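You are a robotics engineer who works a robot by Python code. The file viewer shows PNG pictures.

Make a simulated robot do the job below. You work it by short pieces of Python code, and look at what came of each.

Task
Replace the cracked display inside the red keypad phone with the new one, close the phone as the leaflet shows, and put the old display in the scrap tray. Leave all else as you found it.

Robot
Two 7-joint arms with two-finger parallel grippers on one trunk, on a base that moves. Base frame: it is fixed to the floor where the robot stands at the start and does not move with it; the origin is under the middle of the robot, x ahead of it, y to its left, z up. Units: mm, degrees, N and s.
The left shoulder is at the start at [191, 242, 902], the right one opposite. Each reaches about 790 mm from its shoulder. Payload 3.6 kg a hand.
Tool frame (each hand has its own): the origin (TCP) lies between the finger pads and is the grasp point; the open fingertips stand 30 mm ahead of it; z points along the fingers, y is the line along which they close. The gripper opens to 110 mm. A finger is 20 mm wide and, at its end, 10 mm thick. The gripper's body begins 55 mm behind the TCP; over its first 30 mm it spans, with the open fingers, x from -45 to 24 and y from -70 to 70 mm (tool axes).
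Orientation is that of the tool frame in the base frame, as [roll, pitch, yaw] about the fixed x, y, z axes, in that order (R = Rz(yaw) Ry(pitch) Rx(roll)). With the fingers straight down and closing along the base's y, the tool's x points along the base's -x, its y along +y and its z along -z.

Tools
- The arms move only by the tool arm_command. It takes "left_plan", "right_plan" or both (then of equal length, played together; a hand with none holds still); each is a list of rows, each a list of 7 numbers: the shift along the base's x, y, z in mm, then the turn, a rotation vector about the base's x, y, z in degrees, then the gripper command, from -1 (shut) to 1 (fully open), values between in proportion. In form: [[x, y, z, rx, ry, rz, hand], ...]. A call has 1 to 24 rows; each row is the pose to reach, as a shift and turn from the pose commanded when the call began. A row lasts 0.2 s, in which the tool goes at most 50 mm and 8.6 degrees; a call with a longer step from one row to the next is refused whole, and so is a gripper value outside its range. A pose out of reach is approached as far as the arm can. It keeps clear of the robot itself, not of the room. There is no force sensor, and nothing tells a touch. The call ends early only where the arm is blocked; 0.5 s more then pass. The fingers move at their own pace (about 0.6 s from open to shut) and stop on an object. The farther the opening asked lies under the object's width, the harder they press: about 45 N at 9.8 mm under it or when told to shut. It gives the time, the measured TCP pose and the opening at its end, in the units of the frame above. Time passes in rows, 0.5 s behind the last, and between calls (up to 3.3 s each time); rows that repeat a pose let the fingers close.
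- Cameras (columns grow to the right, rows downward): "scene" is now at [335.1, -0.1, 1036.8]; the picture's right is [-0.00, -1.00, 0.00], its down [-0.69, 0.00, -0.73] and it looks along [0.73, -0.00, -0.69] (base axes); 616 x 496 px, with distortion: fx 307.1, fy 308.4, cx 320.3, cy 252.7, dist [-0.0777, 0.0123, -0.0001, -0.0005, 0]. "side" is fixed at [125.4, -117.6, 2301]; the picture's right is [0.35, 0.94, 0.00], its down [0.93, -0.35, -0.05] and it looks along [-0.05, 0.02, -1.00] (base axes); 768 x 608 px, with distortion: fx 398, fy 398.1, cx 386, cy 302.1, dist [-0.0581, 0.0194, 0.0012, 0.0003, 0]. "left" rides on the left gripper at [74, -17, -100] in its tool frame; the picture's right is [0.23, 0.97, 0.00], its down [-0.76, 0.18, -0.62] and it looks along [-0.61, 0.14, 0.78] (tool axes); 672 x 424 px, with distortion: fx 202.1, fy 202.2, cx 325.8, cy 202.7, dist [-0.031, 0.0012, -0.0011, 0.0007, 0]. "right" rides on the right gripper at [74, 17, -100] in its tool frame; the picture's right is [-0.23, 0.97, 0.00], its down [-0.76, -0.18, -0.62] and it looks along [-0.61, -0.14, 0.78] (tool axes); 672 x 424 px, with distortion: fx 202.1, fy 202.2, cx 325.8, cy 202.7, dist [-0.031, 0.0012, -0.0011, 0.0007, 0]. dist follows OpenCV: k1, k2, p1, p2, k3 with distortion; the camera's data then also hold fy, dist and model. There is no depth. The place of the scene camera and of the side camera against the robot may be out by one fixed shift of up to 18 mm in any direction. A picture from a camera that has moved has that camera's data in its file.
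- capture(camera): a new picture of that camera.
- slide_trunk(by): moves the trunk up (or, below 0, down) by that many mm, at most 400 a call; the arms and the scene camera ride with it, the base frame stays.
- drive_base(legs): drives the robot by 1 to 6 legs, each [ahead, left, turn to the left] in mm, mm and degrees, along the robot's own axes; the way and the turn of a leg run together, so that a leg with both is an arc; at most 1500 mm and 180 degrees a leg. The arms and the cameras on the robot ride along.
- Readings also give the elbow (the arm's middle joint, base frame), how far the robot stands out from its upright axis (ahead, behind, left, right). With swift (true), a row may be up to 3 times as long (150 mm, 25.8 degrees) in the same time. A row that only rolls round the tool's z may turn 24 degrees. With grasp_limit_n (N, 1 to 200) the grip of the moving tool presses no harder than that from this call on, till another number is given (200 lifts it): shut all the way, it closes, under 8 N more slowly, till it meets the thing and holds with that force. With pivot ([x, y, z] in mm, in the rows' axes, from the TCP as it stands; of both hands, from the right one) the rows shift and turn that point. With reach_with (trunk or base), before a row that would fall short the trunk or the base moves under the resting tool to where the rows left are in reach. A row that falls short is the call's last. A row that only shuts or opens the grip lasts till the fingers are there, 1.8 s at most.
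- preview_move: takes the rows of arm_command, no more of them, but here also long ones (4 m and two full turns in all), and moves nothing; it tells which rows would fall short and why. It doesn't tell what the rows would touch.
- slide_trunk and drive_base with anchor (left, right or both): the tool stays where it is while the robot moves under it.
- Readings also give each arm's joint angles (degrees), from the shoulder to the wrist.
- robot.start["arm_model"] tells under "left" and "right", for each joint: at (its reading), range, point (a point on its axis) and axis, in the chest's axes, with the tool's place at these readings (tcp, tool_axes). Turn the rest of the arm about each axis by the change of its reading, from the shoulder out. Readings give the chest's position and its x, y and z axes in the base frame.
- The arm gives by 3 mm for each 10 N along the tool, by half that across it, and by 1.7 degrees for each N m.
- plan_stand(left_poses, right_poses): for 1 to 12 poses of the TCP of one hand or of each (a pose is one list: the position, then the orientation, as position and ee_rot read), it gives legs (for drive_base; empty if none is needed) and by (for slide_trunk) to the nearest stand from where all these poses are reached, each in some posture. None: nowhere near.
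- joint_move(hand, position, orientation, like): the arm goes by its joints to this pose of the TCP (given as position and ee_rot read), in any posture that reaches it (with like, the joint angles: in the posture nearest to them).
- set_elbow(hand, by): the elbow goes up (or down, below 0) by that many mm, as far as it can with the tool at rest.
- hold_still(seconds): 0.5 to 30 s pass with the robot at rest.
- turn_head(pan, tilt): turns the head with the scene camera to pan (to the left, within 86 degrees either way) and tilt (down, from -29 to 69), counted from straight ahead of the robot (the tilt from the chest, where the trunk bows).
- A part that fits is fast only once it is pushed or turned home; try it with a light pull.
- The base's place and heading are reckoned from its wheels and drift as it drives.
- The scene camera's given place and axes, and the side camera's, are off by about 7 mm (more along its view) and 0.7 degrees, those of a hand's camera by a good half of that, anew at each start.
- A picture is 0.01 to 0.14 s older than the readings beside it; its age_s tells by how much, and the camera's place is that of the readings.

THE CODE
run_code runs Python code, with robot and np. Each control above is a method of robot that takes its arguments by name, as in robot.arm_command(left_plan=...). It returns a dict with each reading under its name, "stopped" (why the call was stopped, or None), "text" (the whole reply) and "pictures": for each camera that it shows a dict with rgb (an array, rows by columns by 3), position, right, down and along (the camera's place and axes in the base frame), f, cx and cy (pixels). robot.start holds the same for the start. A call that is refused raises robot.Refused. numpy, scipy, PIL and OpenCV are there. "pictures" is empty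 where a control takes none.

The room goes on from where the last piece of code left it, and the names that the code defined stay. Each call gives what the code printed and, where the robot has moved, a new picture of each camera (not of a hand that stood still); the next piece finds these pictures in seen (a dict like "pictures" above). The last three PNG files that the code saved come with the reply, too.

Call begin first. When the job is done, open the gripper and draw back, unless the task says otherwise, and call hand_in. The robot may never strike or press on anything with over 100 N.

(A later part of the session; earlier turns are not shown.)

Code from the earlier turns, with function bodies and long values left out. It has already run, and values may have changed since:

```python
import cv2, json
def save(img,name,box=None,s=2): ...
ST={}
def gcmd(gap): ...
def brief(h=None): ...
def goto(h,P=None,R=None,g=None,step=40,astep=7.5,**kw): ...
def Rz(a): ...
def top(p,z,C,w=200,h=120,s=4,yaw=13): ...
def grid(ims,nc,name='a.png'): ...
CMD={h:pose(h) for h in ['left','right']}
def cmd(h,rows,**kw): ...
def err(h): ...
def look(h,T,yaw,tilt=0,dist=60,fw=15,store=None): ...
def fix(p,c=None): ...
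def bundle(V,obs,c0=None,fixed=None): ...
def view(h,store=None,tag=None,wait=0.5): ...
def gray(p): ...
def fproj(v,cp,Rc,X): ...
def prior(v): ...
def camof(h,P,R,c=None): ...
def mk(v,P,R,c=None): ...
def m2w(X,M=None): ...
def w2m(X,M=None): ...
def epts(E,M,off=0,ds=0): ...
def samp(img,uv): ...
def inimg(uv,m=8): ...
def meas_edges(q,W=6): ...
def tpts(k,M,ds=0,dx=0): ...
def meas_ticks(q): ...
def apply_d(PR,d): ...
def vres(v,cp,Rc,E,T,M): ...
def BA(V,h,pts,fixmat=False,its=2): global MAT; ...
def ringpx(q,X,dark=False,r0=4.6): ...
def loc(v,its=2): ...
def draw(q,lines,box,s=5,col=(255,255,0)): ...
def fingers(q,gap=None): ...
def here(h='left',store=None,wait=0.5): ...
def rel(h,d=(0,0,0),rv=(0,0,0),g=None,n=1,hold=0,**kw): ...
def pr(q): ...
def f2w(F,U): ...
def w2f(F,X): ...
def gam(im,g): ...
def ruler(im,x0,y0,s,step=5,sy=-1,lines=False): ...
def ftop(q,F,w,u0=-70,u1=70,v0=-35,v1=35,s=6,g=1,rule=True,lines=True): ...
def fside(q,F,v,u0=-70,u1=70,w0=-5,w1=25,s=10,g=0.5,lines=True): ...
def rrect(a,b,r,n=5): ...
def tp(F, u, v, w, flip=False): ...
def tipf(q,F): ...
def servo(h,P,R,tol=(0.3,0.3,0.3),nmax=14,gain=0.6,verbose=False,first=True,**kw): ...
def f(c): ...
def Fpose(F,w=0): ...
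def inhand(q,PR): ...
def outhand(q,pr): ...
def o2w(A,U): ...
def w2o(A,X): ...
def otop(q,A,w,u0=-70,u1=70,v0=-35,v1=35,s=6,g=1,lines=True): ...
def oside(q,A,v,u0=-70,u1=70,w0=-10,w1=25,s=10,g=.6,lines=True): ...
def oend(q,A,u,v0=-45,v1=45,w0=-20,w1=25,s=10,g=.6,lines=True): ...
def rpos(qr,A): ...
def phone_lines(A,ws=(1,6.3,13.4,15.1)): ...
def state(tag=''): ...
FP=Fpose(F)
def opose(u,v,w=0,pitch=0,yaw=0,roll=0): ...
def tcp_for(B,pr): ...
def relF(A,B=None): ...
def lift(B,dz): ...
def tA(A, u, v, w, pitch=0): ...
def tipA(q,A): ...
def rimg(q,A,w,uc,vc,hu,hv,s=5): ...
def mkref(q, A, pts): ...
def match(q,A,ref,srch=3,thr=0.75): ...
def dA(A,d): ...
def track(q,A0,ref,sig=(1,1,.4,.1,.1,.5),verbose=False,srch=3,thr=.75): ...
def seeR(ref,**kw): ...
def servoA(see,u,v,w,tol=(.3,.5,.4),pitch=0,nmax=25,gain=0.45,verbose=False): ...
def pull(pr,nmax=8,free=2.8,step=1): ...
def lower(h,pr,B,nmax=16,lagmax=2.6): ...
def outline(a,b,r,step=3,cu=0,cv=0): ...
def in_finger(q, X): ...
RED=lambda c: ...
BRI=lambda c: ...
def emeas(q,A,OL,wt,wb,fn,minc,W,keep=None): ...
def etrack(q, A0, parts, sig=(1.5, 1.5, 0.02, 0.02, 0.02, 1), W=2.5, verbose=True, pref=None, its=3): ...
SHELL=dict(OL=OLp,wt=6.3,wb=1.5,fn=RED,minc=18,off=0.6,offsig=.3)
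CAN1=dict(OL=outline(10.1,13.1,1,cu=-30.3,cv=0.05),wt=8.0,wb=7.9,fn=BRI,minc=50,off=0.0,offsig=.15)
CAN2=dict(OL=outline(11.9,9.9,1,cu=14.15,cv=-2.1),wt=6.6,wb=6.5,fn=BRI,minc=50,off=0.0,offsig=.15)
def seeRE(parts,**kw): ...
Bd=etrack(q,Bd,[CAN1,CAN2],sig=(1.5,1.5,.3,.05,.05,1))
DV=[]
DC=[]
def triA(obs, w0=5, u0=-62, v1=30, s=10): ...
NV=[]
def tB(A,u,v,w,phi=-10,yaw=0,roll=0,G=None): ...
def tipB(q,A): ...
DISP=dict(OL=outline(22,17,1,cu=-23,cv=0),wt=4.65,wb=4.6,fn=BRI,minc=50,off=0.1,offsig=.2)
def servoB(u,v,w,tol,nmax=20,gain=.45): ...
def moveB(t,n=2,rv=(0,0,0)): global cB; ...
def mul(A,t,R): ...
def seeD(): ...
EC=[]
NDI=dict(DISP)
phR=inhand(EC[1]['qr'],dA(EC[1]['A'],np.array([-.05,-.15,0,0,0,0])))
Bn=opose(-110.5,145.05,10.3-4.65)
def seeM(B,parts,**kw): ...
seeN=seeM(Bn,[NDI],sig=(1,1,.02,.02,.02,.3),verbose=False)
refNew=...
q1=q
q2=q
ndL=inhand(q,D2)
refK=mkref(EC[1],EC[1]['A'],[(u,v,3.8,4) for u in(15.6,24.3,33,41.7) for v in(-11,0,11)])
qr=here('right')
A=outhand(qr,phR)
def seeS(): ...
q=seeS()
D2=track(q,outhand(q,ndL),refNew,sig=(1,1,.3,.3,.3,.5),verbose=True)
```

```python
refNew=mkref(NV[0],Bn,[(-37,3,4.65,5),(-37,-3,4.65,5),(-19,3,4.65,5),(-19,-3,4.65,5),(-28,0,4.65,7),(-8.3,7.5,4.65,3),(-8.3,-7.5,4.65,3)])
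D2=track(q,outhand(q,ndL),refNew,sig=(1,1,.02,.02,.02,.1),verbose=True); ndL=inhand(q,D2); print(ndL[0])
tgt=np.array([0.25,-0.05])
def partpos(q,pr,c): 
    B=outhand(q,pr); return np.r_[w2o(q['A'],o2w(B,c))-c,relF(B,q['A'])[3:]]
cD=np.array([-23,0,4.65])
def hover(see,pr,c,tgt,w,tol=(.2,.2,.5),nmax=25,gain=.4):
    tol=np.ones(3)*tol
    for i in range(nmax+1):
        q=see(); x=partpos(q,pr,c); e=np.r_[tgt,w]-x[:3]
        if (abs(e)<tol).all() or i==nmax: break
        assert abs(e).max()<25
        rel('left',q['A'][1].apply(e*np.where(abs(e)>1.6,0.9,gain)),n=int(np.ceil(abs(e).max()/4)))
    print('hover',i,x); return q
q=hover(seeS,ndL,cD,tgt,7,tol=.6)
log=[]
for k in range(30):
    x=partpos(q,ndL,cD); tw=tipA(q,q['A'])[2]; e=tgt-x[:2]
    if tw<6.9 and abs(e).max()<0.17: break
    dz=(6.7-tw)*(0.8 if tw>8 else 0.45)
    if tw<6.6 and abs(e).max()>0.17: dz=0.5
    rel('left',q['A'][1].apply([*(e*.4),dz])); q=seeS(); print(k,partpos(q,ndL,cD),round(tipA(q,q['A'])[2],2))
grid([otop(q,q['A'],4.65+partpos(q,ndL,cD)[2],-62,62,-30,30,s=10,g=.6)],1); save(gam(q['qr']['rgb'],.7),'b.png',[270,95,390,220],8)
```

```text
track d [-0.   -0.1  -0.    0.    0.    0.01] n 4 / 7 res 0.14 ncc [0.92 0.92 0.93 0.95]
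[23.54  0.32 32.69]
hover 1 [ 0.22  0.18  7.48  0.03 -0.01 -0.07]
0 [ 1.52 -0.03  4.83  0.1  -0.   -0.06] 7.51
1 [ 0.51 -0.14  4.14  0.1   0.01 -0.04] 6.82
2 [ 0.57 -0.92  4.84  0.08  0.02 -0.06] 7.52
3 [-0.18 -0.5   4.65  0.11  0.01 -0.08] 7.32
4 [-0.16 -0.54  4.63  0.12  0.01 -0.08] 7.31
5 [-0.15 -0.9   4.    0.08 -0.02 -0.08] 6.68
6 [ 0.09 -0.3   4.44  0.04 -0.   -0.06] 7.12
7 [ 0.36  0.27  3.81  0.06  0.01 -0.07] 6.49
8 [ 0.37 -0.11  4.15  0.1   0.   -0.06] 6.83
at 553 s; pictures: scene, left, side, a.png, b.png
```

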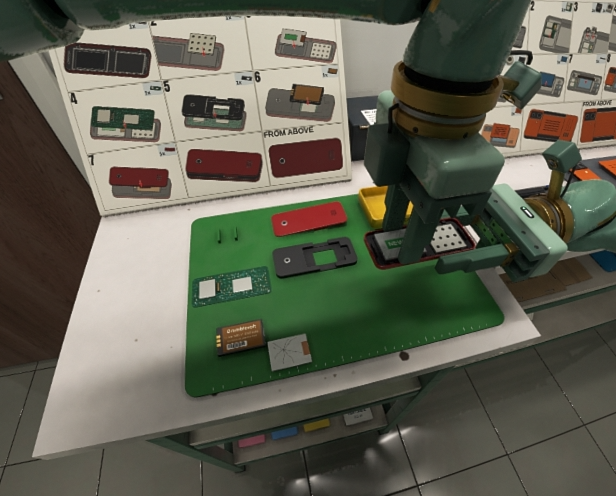

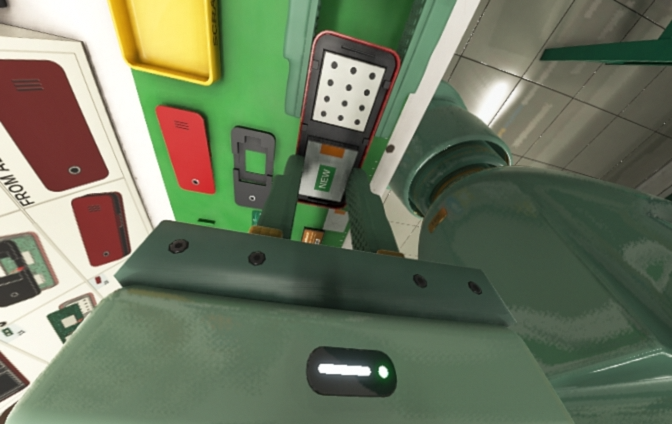

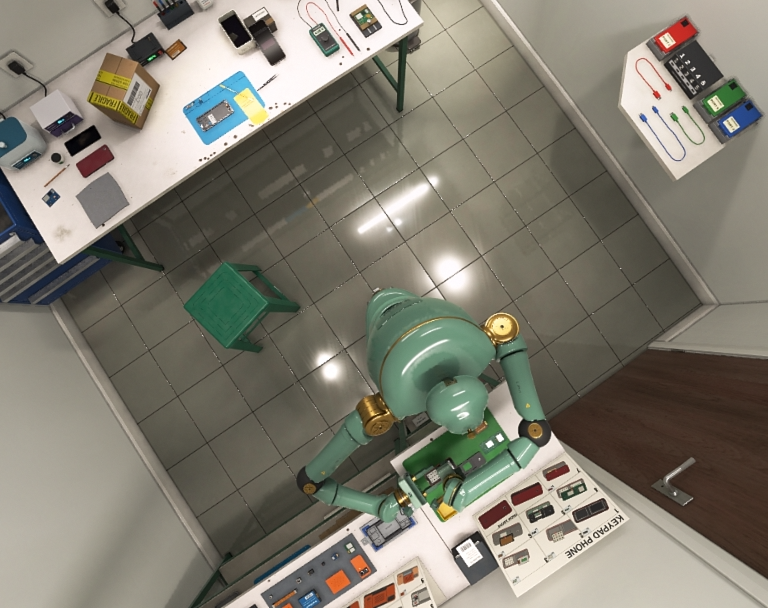

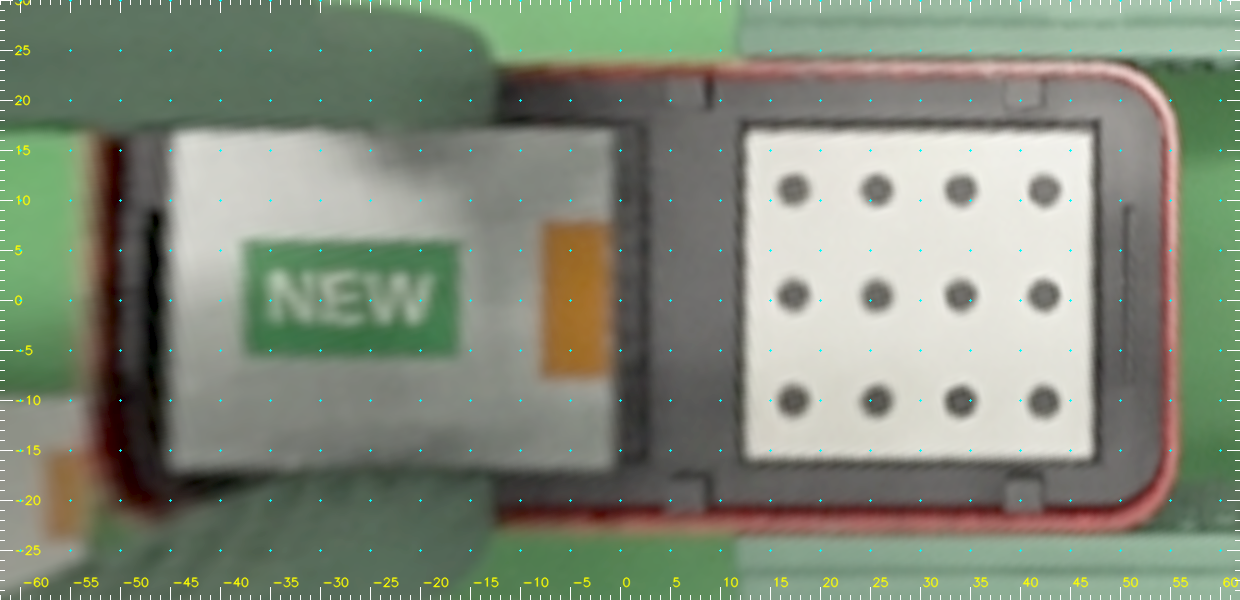

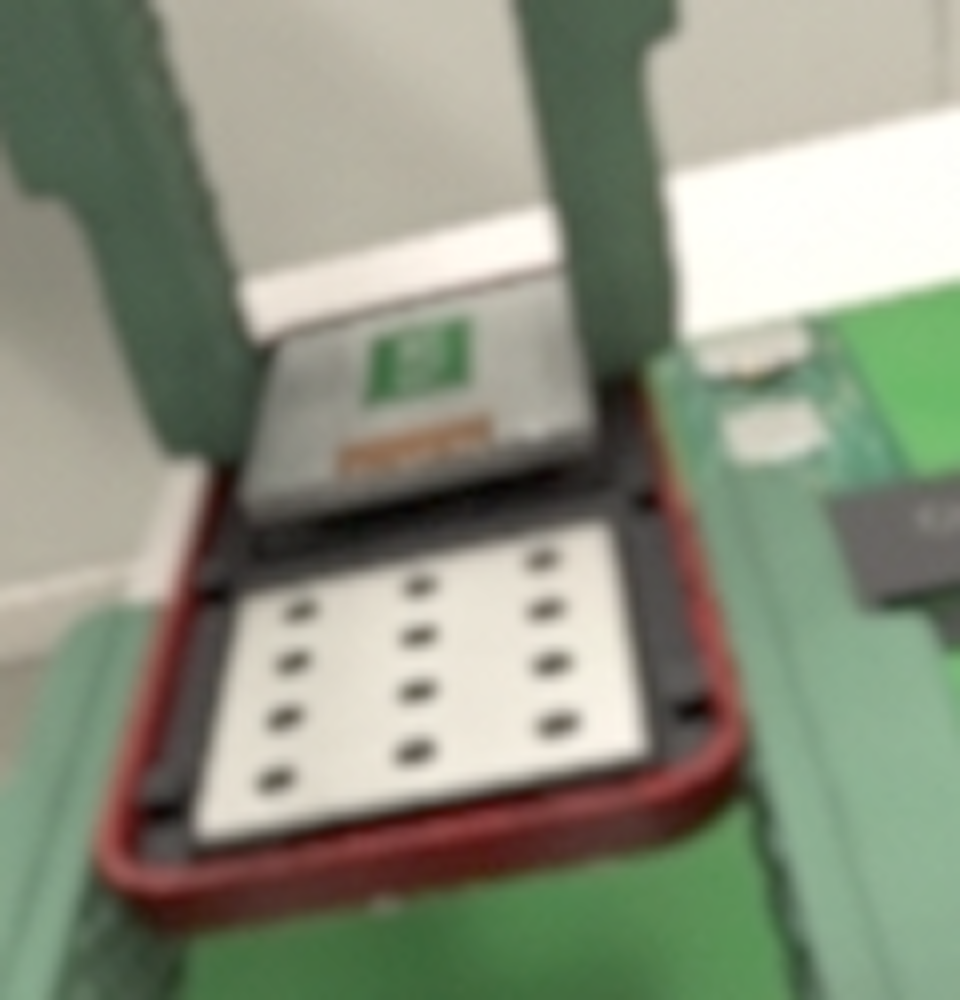

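```python
done=False
for k in range(12):
    x=partpos(q,ndL,cD); e=tgt-x[:2]
    rel('left',q['A'][1].apply([*(e*.3),-1.3])); q=seeS(); x=partpos(q,ndL,cD); tw=tipA(q,q['A'])[2]; print('down',x,round(tw,2),relF(q['A0'])[2])
    if tw>6.6: continue
    if abs(tgt-x[:2]).max()<0.2: done=True; break
    e=tgt-x[:2]; rel('left',q['A'][1].apply([*(e*.4),1.6])); q=seeS(); print('up  ',partpos(q,ndL,cD),round(tipA(q,q['A'])[2],2))
if done:
    qbefore=q; rel('left',g=gcmd(39)); q=seeS(); print(tipA(q,q['A']))
    rel('left',[0,0,14],n=3); q=seeS(); 
    D2=etrack(q,q['A'],[NDI]); print(relF(D2,q['A']),w2o(q['A'],o2w(D2,cD))-cD)
    grid([otop(q,q['A'],4.65,-62,62,-30,30,s=10,g=.6)],1)
    grid([cv2.resize(gam(x['rgb'][125:190,280:370],.7),None,fx=9,fy=9,interpolation=cv2.INTER_CUBIC) for x in (DC[4]['qr'],q['qr'])],2,'b.png')
```

```text
down [ 0.64  0.5   3.65  0.07  0.01 -0.06] 6.33 89.57585393417867
up   [ 0.72  0.57  4.76  0.11  0.01 -0.06] 7.44
down [ 0.99  0.88  3.58  0.07 -0.05 -0.06] 6.26 89.59123969299105
up   [ 0.55  0.1   5.67  0.06 -0.01 -0.07] 8.35
down [ 0.57 -0.67  4.37  0.08 -0.02 -0.08] 7.04 89.63658507265495
down [ 0.83  0.09  3.3   0.1   0.08 -0.04] 5.98 89.44437321479074
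up   [ 0.39 -0.65  4.23  0.05  0.04 -0.08] 6.91
down [-0.03 -0.23  3.27  0.15  0.08 -0.11] 5.95 89.47498681340323
up   [ 0.35 -0.3   3.88 -0.01 -0.03 -0.06] 6.56
down [-0.1  -0.45  3.43  0.1   0.12 -0.13] 6.11 88.48771519028617
up   [-0.24  0.05  4.26  0.05  0.   -0.06] 6.94
down [ 0.09  0.46  3.29  0.22  0.16 -0.08] 5.97 89.1739408333799
up   [ 0.3   0.67  5.04 -0.01 -0.01 -0.05] 7.72
down [-0.19  0.11  4.07  0.03 -0.01 -0.07] 6.75 89.20046362932692
down [ 0.59  0.18  3.45  0.1  -0.   -0.12] 6.13 89.13026135084613
up   [ 0.73  0.31  4.14  0.08 -0.01 -0.06] 6.82
down [-0.22  0.04  3.38  0.12  0.06 -0.11] 6.05 88.98965517038994
up   [-0.18 -0.5   4.51 -0.02 -0.02 -0.07] 7.19
down [ 1.15  0.16  3.78 -0.03 -0.02 -0.05] 6.46 89.18641482046303
up   [ 0.16  0.07  5.16  0.01 -0.02 -0.06] 7.84
down [ 0.43  0.65  3.53 -0.05 -0.03 -0.07] 6.21 89.24606718022221
up   [-0.56  0.03  5.34  0.04 -0.06 -0.06] 8.02
at 576 s; pictures: scene, side
```

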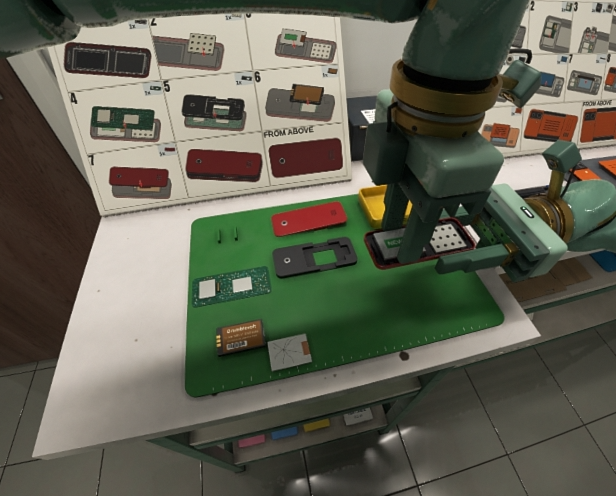

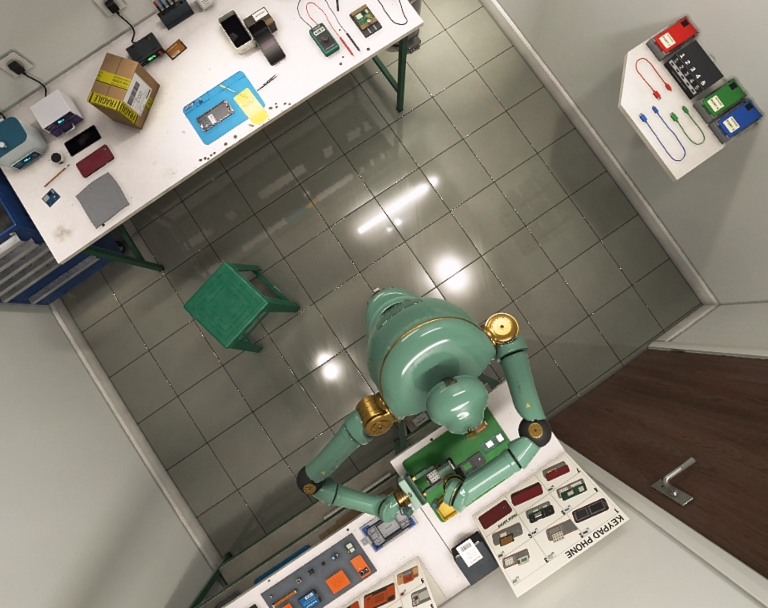

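```python
def land(see,pr,c,tgt,isdown,tol=.2,nmax=45,amp=1.4,gain=.15,quiet=True):
    q=see()
    for k in range(nmax):
        x=partpos(q,pr,c); e=tgt-x[:2]
        rel('left',q['A'][1].apply([*(e*gain),-amp])); q=see(); x=partpos(q,pr,c); e=tgt-x[:2]
        if not quiet: print('down',x)
        if not isdown(q,x): continue
        if (abs(e)<tol).all(): print('landed after',k,x); return q,True
        rel('left',q['A'][1].apply([*(e*gain),amp*1.25])); q=see()
    print('not landed',x); return q,False
q,done=land(seeS,ndL,cD,tgt,lambda q,x: tipA(q,q['A'])[2]<6.35)
if done:
    qbefore=q; rel('left',g=gcmd(39)); q=seeS(); print(tipA(qbefore,qbefore['A']),tipA(q,q['A']))
    rel('left',[0,0,14],n=3); q=seeS(); 
    D2=etrack(q,q['A'],[NDI]); print(relF(D2,q['A']),w2o(q['A'],o2w(D2,cD))-cD)
    grid([otop(q,q['A'],4.65,-62,62,-30,30,s=10,g=.6)],1)
    grid([cv2.resize(gam(x['rgb'][125:190,280:370],.7),None,fx=9,fy=9,interpolation=cv2.INTER_CUBIC) for x in (DC[4]['qr'],q['qr'])],2,'b.png')
```

```text
landed after 14 [ 0.34 -0.22  3.33  0.09  0.11 -0.11]
[-23.2    0.19   6.01  -0.18   0.09  -0.28] [-23.79  -0.13   6.06  -0.16   0.13   0.23]
   etrack d [-0.12 -0.03 -0.   -0.   -0.    0.31  0.02] [[(16, -0.02), (16, -0.01), (5, 0.07), (14, 0.03)]] pts 0
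[-0.12 -0.03 -0.   -0.   -0.    0.31] [-0.12 -0.16 -0.  ]
at 606 s; pictures: scene, left, side, a.png, b.png
```

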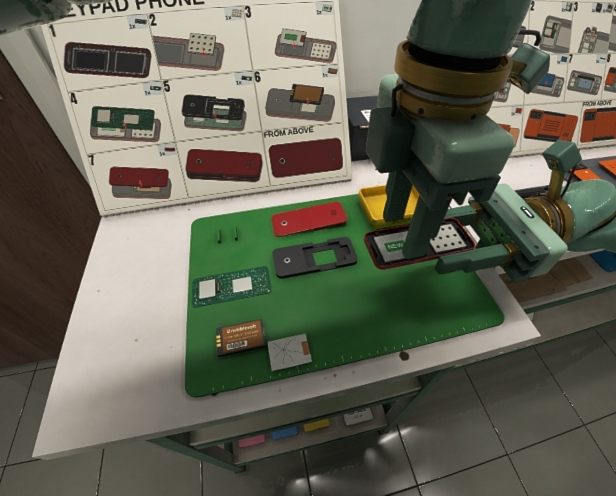

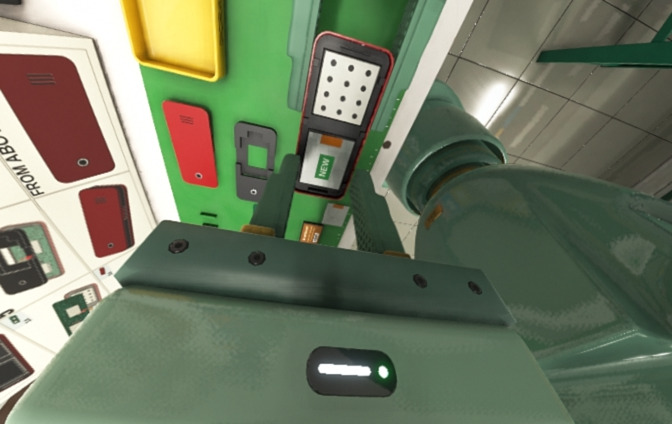

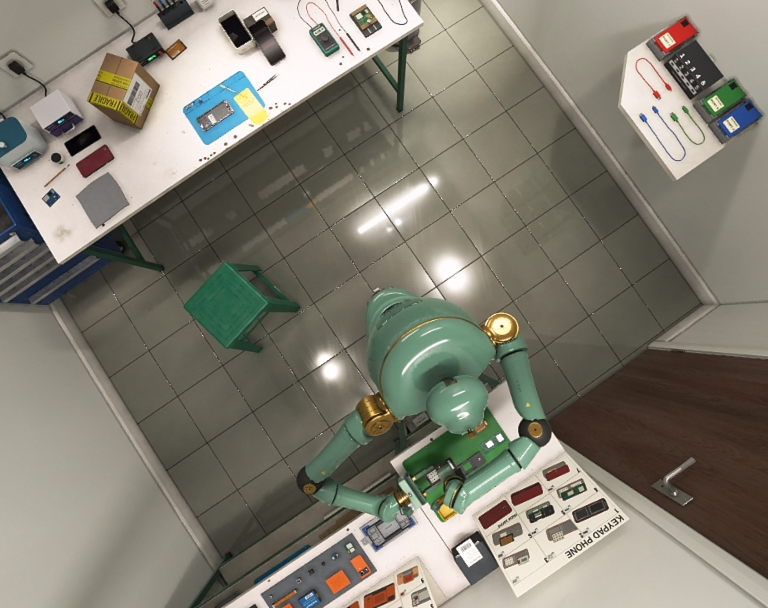

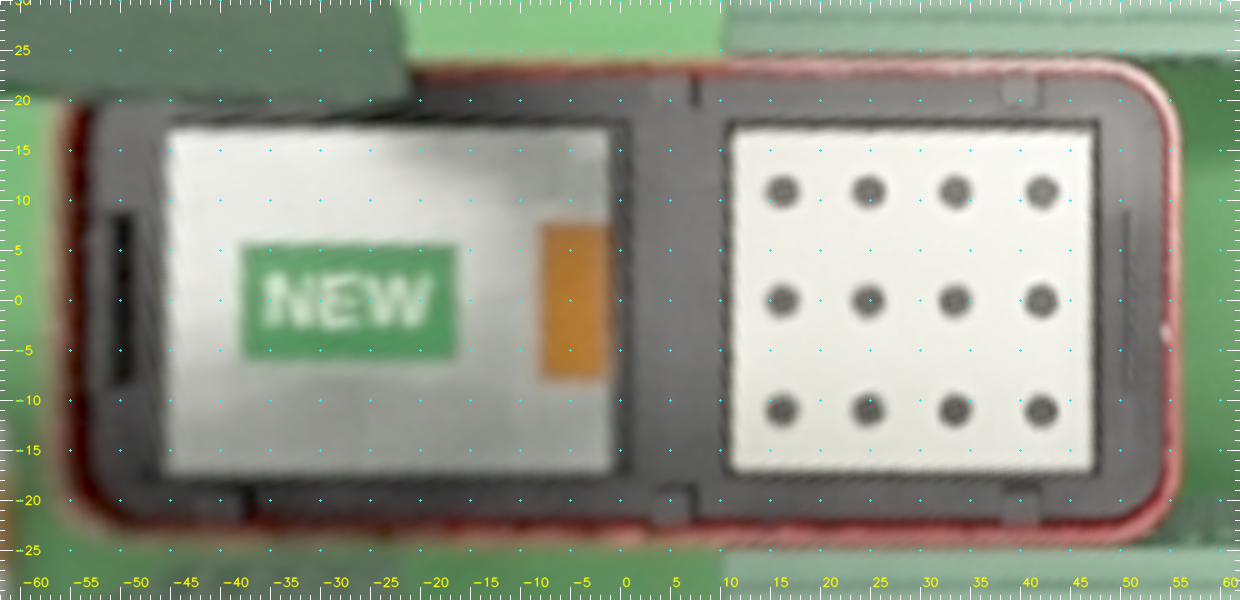

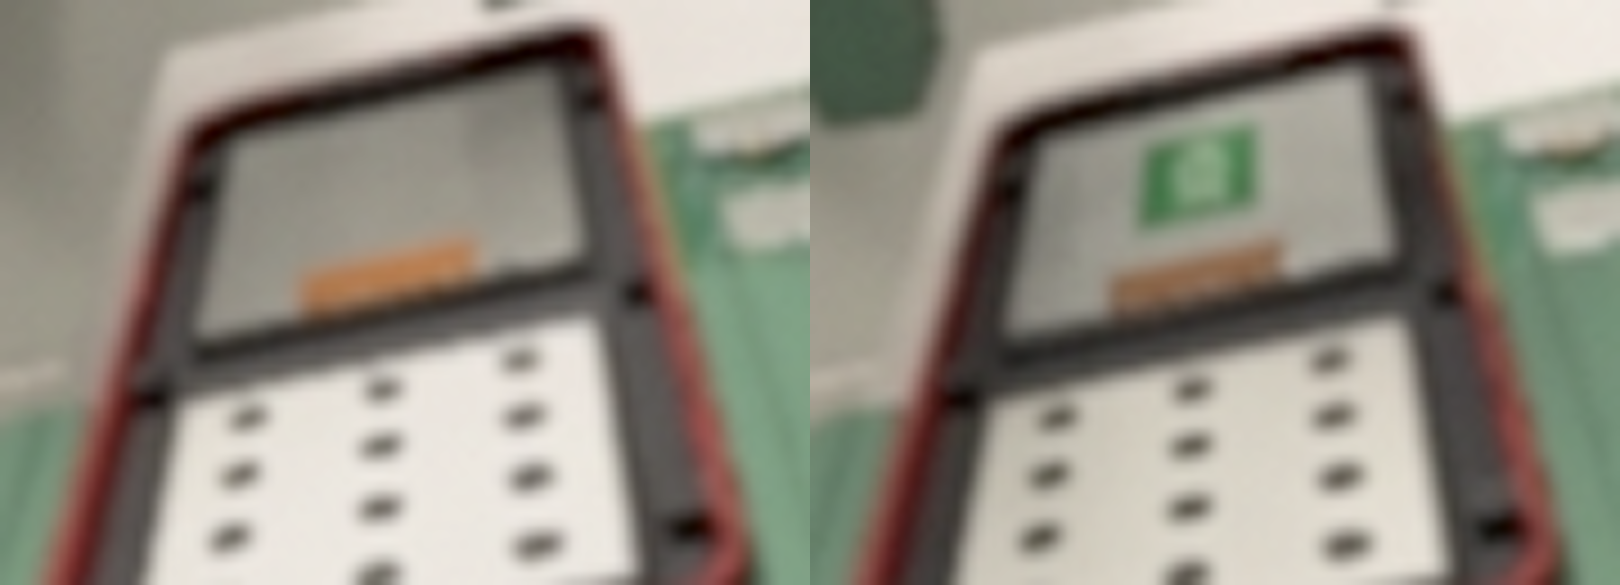

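```python
A=q['A']
goto('left',*tA(A,-90,0,30),g=1.0)
NC=[]
for u,v,w in [(-88,0,-52),(-88,55,-52),(-88,-40,-52)]:
    goto('left',*tA(A,u,v,w),step=20); q=seeRE([SHELL],verbose=False)(); NC.append(q)
goto('left',*tA(A,-88,0,-52),step=20); goto('left',*tA(A,-90,0,30),step=20)
grid([otop(q,q['A'],4.65,-62,10,-30,30,s=8,g=.55,lines=False) for q in DC[:3]+NC],3,'b.png')
for x in DC[:3]+NC:
    D_=etrack(x,x['A'],[DISP],verbose=False); print(w2o(x['A'],o2w(D_,cD))-cD,relF(D_,x['A'])[5].round(2))
```

```text
[ 0.07 -0.06 -0.  ] -0.07
[-0.21  0.07 -0.  ] -0.08
[ 0.06 -0.11 -0.  ] 0.0
[-0.21 -0.21 -0.  ] -0.05
[-0.47 -0.02 -0.  ] -0.04
[-0.19 -0.24 -0.  ] -0.08
at 615 s; pictures: scene, left, side, b.png
```

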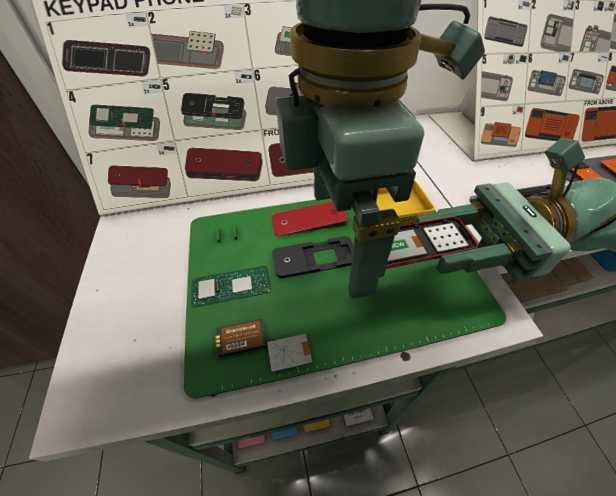

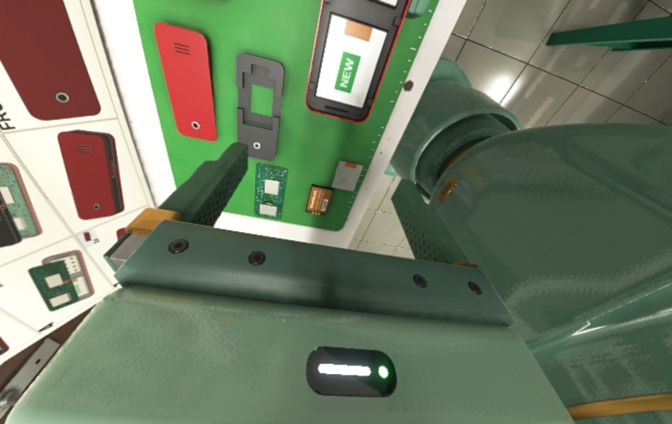

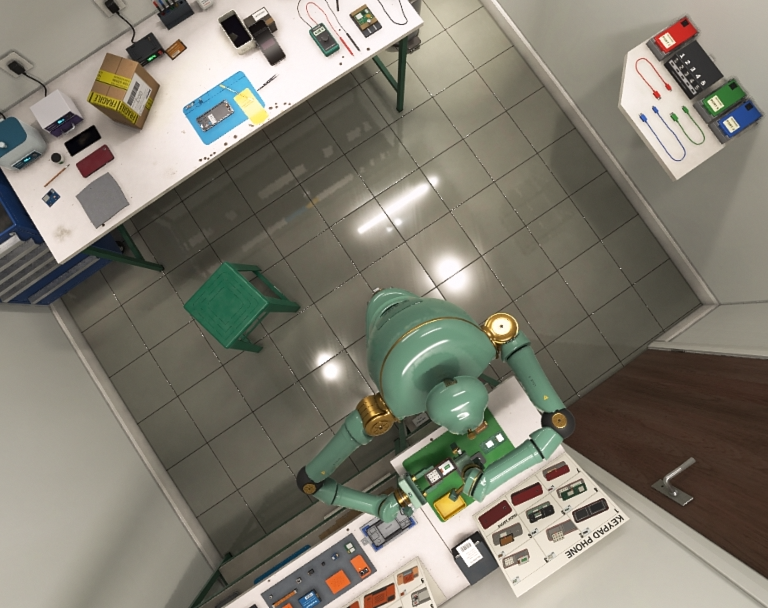

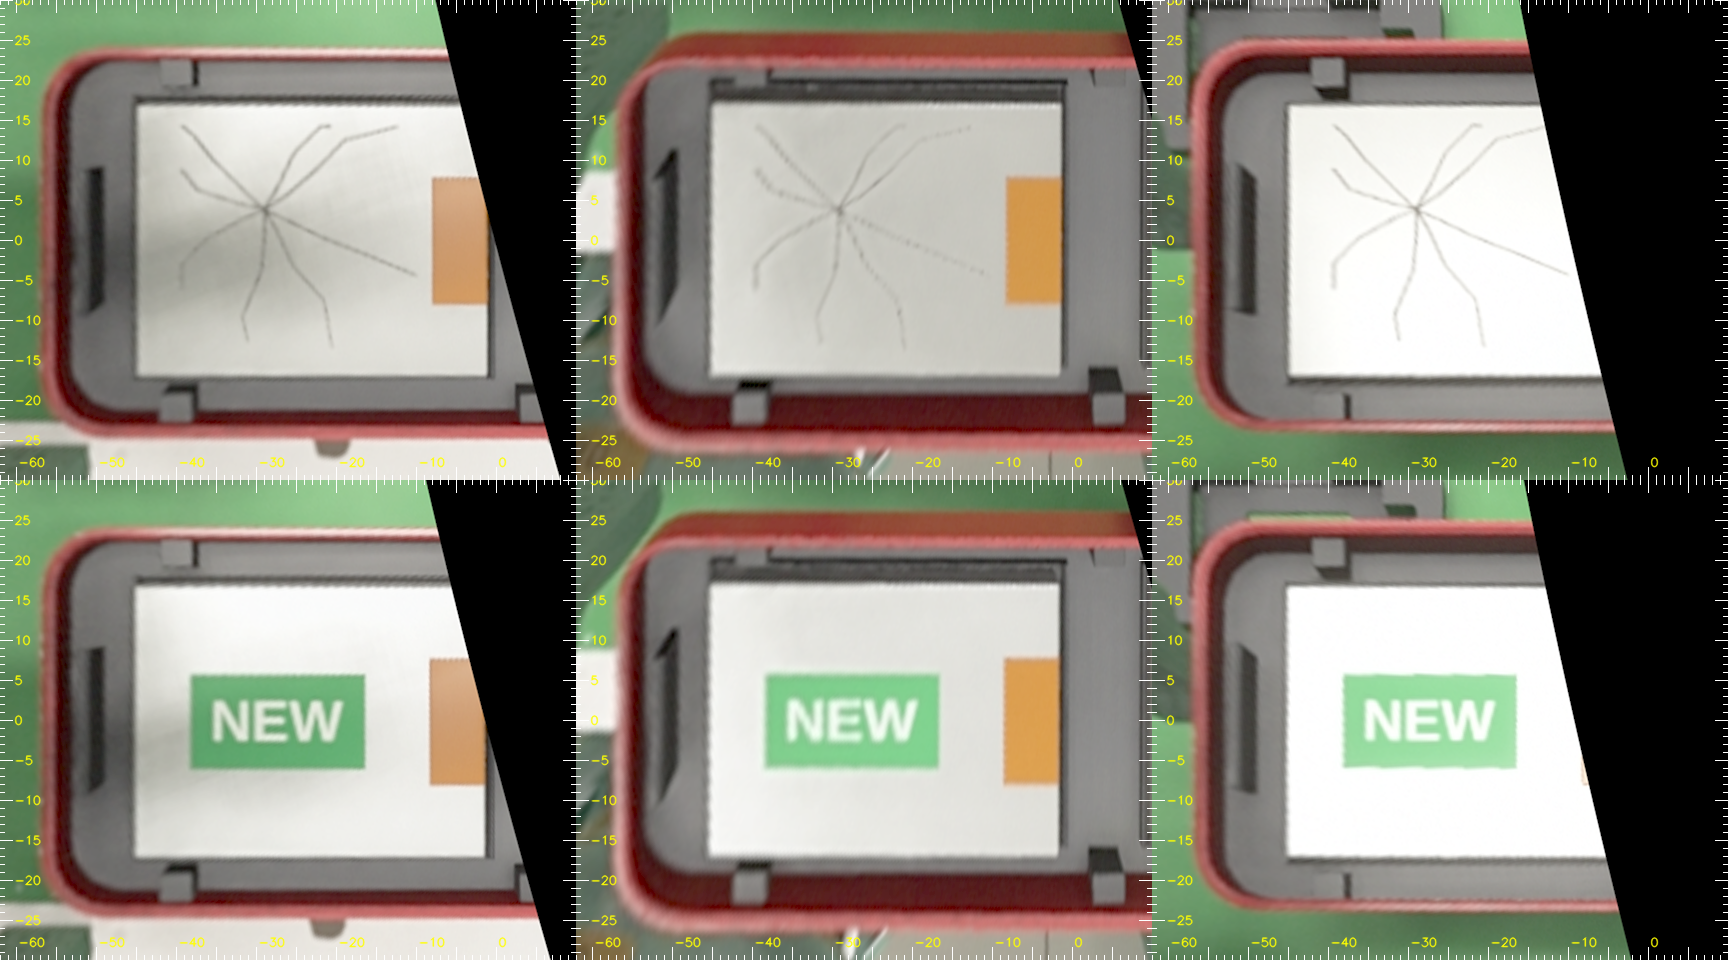

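```python
A=NC[0]['A']
goto('left',*tA(A,-23,0,22),g=-1)
q=servoA(seeS,-23,0,7,tol=.8); A1=q['A0']; c1=CMD['left'][0][2]-q['T'][0][2]
for k in range(7):
    rel('left',[0,0,-1]); q=seeS(); x=tipA(q,q['A']); hz=relF(q['A0'],A1)[2]; lag=q['T'][0][2]-CMD['left'][0][2]+c1
    print(x,'holder',round(hz,2),'lag',round(lag,2))
    if lag-hz>2.2: break
rel('left',[0,0,6],n=2); rel('left',[0,0,14],g=gcmd(60),n=4); q=seeS()
D2=etrack(q,q['A'],[NDI]); print(w2o(q['A'],o2w(D2,cD))-cD)
grid([otop(q,q['A'],4.65,-62,62,-30,30,s=8,g=.6)],1)
# to the board
goto('left',*tA(A,-100,30,60)); goto('left',*tA(Bd,-30.3,0,140),g=gcmd(35)); goto('left',*tA(mul(Bd,[0,0,0],Rz(-.25)),-30.3,0,22))
seeB=seeM(Bd,[CAN1,CAN2],sig=(1,1,.05,.03,.03,.5),verbose=False)
q=servoA(seeB,-30.3,0,11,tol=1); q=servoA(seeB,-30.3,0,8.3,tol=(.6,.4,.5)); print(relF(q['A']))
```

```text
servoA 2 [-23.27  -0.19   7.78  -0.28   0.26   0.29]
[-22.92   0.02   7.23  -0.39   0.25   0.28] holder -0.05 lag 0.49
[-22.92  -0.02   7.29  -0.39   0.26   0.3 ] holder -0.07 lag 1.56
[-22.92  -0.37   5.62  -0.32   0.25   0.29] holder 0.02 lag 0.9
[-22.87  -0.71   4.17  -0.33   0.25   0.29] holder -0.01 lag 0.46
[-22.66  -0.18   4.13  -0.31   0.34   0.3 ] holder -0.2 lag 1.08
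[-22.65  -0.22   4.13  -0.28   0.38   0.27] holder -0.31 lag 1.95
   etrack d [ 0.14  0.29 -0.   -0.   -0.    0.17  0.02] [[(16, -0.03), (16, -0.01), (14, 0.02), (14, 0.01)]] pts 0
[ 0.14  0.22 -0.  ]
servoA 3 [-29.64   0.64  11.43  -0.09   0.12   0.04]
servoA 1 [-29.76   0.2    8.76  -0.08   0.08   0.05]
[-132.97   55.12   -4.92    0.04    0.04    0.27]
at 639 s; pictures: scene, left, side, a.png
```

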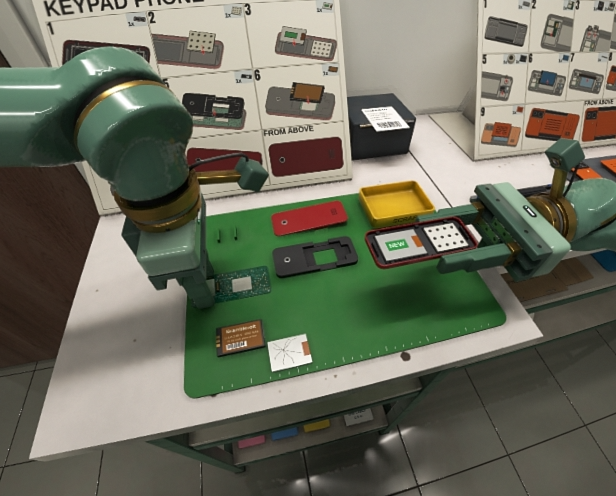

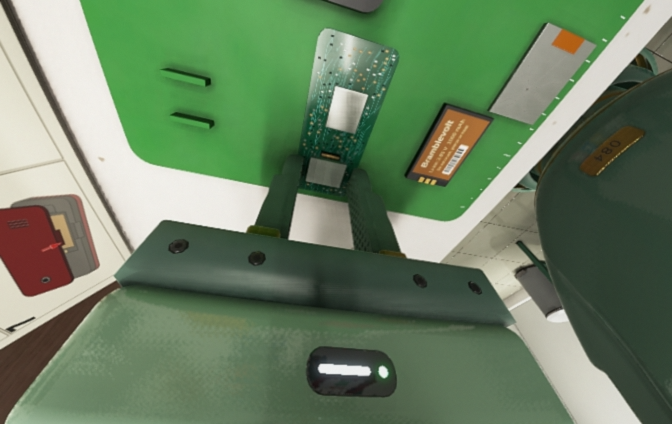

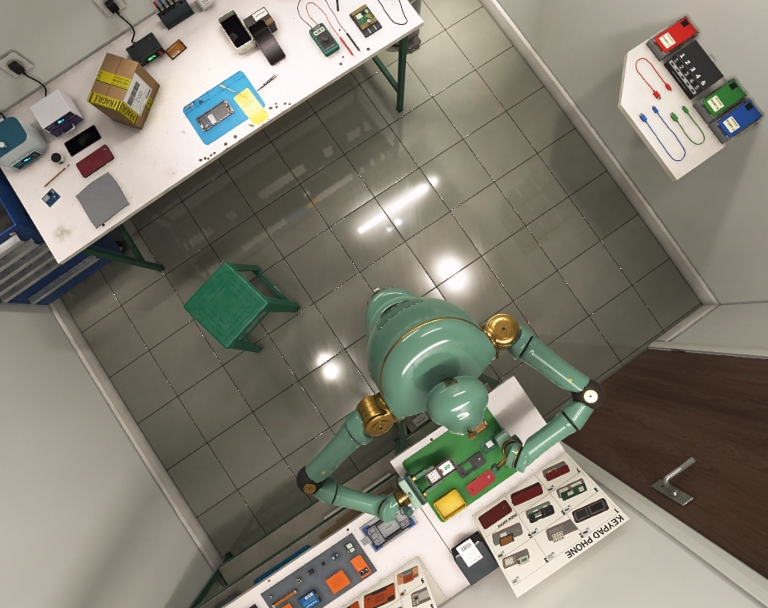

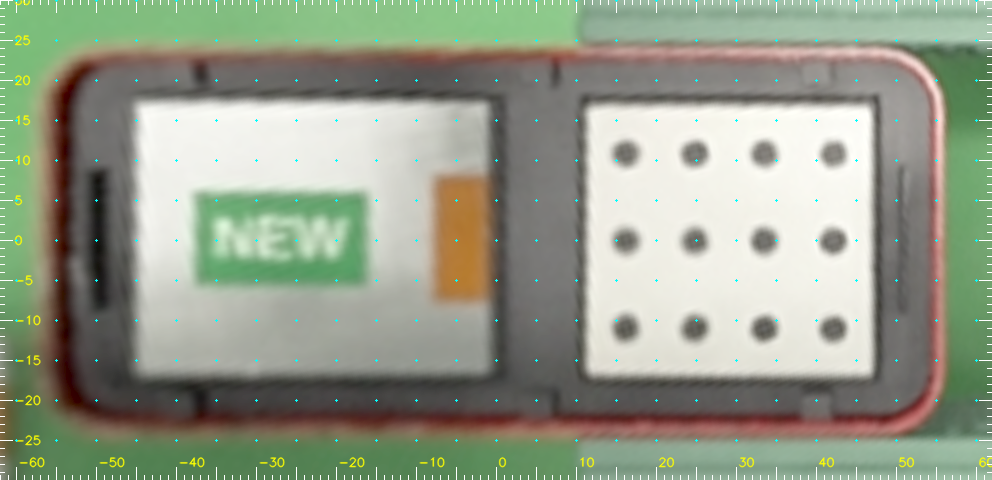

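```python
c1=CMD['left'][0][2]-q['T'][0][2]
for k in range(7):
    zp=q['T'][0][2]; rel('left',[0,0,-.9]); q=seeB(); x=tipA(q,q['A']); lag=q['T'][0][2]-CMD['left'][0][2]+c1; print(x,round(lag,2))
    if x[2]<6.6 and zp-q['T'][0][2]<0.3: break
rel('left',g=-1,grasp_limit_n=15); q=seeB(); print(ST['left_finger_gap'],tipA(q,q['A'])); bdL=inhand(q,q['A'])
rel('left',[0,0,15],n=5); q=here(); B=etrack(q,outhand(q,bdL),[CAN1,CAN2],sig=(1,1,.2,.2,.3,.5)); bdL=inhand(q,B); print(ST['left_finger_gap'])
rel('left',[0,0,125],n=6)
qr=here('right'); A=outhand(qr,phR)
goto('left',*tcp_for(lift(A,50),bdL),step=20); goto('left',*tcp_for(lift(A,10),bdL),step=15)
SHB=dict(SHELL)
def seeS2():
    q=here(); qr=here('right',wait=0); q['qr']=qr; q['A0']=outhand(qr,phR)
    q['A']=etrack(q,q['A0'],[SHELL],sig=(1,1,.15,.05,.05,.4),verbose=VB); return q
VB=True; q=seeS2(); B=etrack(q,outhand(q,bdL),[CAN1,CAN2],sig=(1,1,.2,.2,.3,.5)); print(relF(B,q['A']))
grid([otop(q,q['A'],6.3,-62,62,-30,30,s=10,g=.6)],1); save(gam(q['qr']['rgb'],.7),'b.png',[270,95,390,220],8)
```

```text
[-29.88  -0.25   8.17  -0.08   0.08   0.08] 0.31
[-29.87  -0.2    8.2   -0.08   0.07   0.06] 1.24
[-29.91  -0.05   6.9   -0.1    0.07   0.07] 0.84
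[-29.77   0.06   5.78  -0.06   0.08   0.08] 0.62
[-29.79   0.01   5.67   0.     0.04   0.07] 1.41
25.3 [-29.85   0.26   5.69   0.02   0.01  -0.  ]
   etrack d [ 0.02 -0.02  0.03 -0.01  0.09  0.02  0.06  0.  ] [[(10, -0.04), (9, 0.02), 0, 0], [(8, 0.01), (8, -0.01), (7, 0.02), (7, 0.0)]] pts 0
25.3
   etrack d [ 0.92  0.11 -0.01  0.    0.    0.25  0.48] [[(16, 0.01), 0, (23, -0.03), (2, -1.71)]] pts 0
   etrack d [-0.    0.01  0.02 -0.    0.06 -0.05  0.03 -0.02] [[(10, 0.0), (9, 0.01), 0, 0], [(8, 0.01), (8, 0.0), (7, -0.03), (7, -0.01)]] pts 0
[-1.11  0.02 11.21 -0.34  0.15 -0.01]
at 653 s; pictures: scene, left, side, a.png, b.png
```

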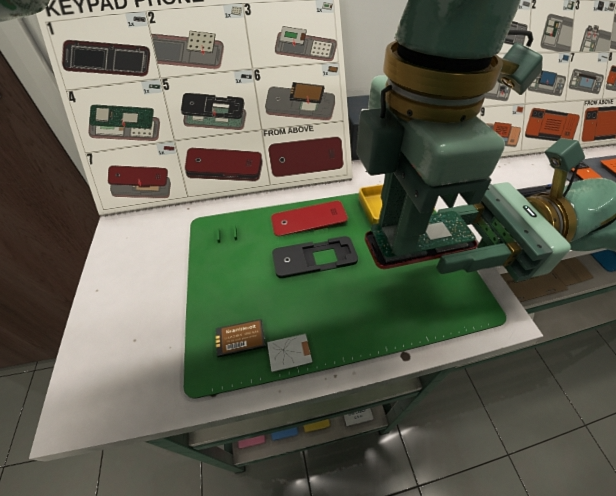

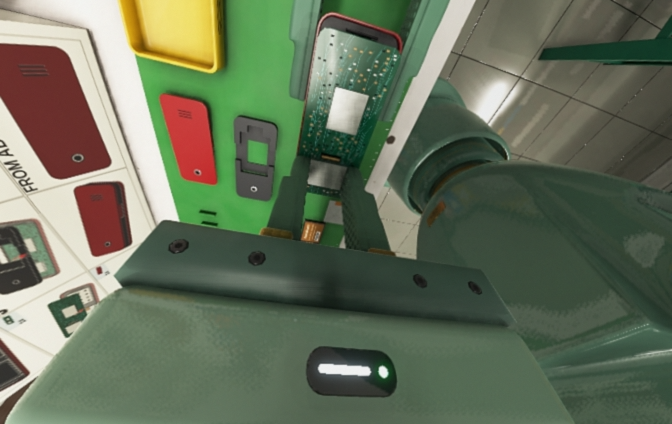

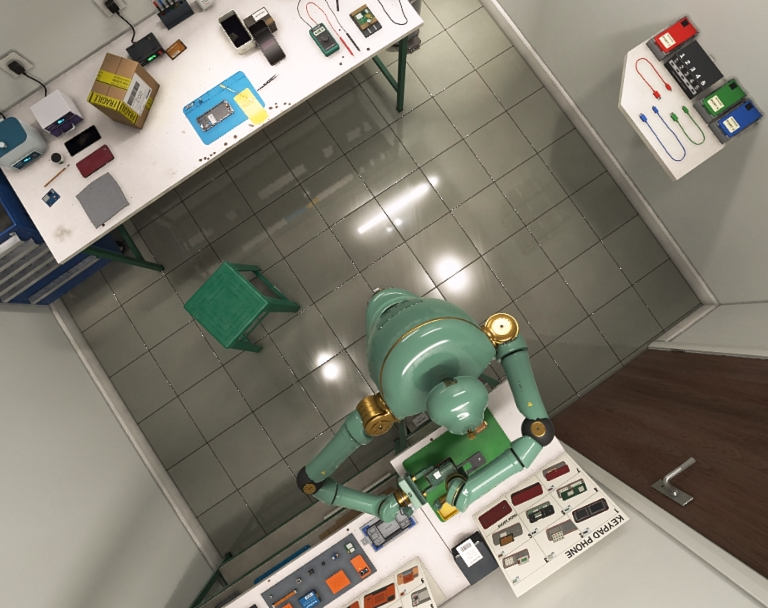

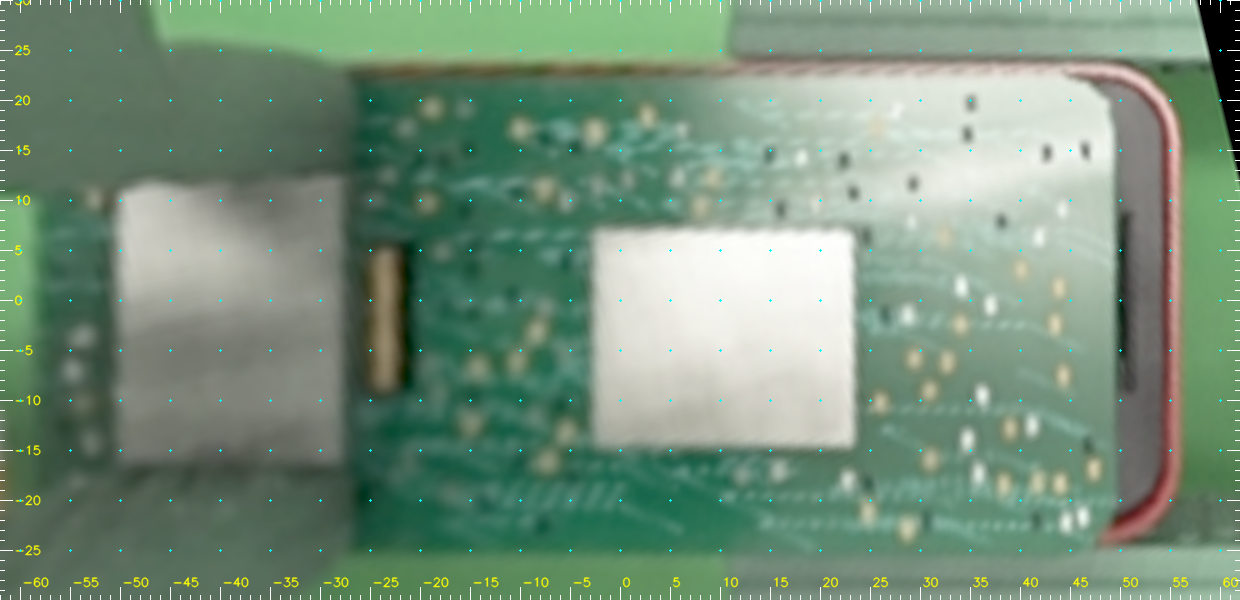

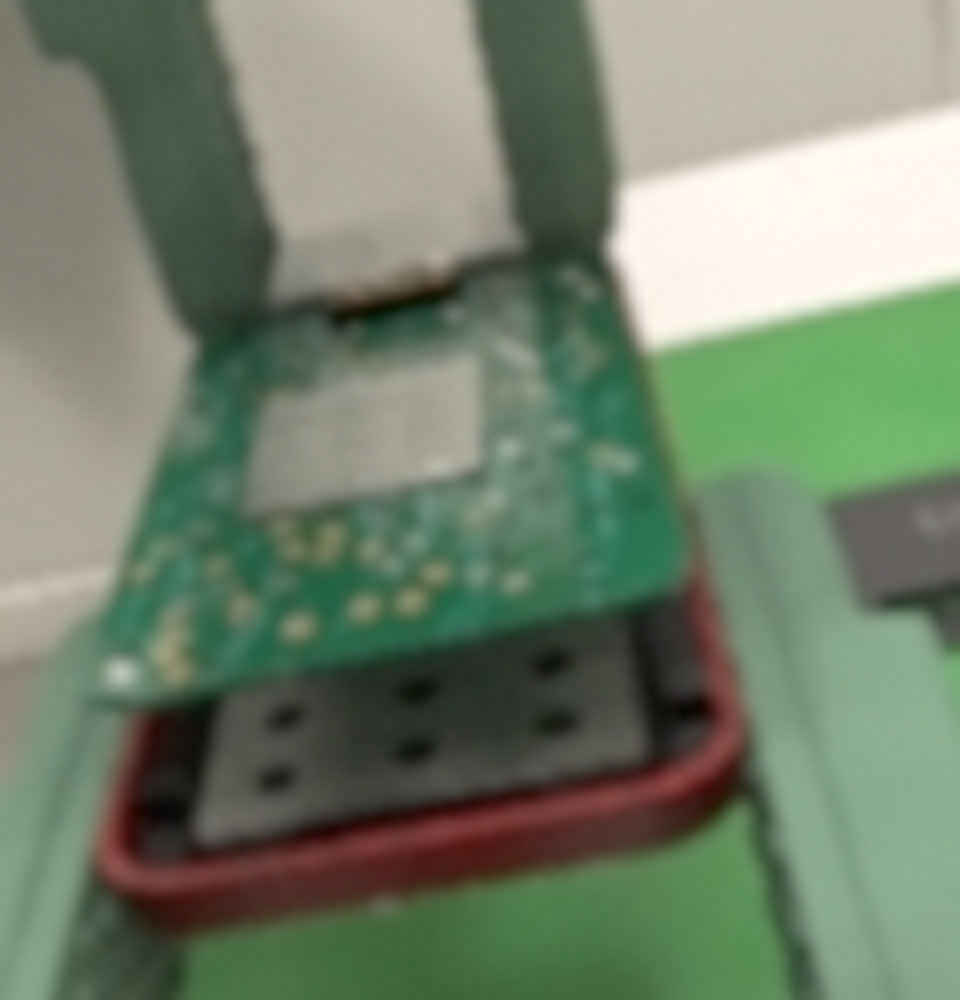

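```python
import inspect
brief()
```

```text
left [650.3, -98.5, 939.3] [179.5, -0.1, -75.7] gap 25.3 J [134.5, -12.4, -94.8, 77.7, -95.9, 103.4, -32.6] elb [551.6, 174.9, 1137.8] t 653.3
right [667.2, -167.2, 888.2] [-64.2, -89.6, -11.7] gap 47.4 J [65.3, 78.8, -65.1, 114.6, -24.3, 66.8, -124.2] elb [508.4, -541.7, 963.3] t 653.3
at 653 s; pictures: none, as the robot has not moved
```

```python
print({k:(v if k not in('OL',) else np.shape(v)) for k,v in SHELL.items()})
print({k:(v if k not in('OL',) else np.shape(v)) for k,v in CAN1.items()})
q=seeS2()
print(relF(outhand(q,bdL),q['A']))
save(q['rgb'],'a.png',s=2); save(q['qr']['rgb'],'b.png',s=2)
```

```text
{'OL': (2, 96, 2), 'wt': 6.3, 'wb': 1.5, 'fn': <function <lambda> at 0x7f94f4f80400>, 'minc': 18, 'off': 0.6, 'offsig': 0.3}
{'OL': (2, 36, 2), 'wt': 8.0, 'wb': 7.9, 'fn': <function <lambda> at 0x7f94f4f807c0>, 'minc': 50, 'off': 0.0, 'offsig': 0.15}
   etrack d [ 0.88  0.08 -0.01  0.    0.    0.21  0.46] [[(16, 0.0), 0, (23, -0.02), (2, -1.61)]] pts 0
[-1.09  0.03 11.35 -0.33  0.07  0.02]
at 654 s; pictures: scene, side, a.png, b.png
```

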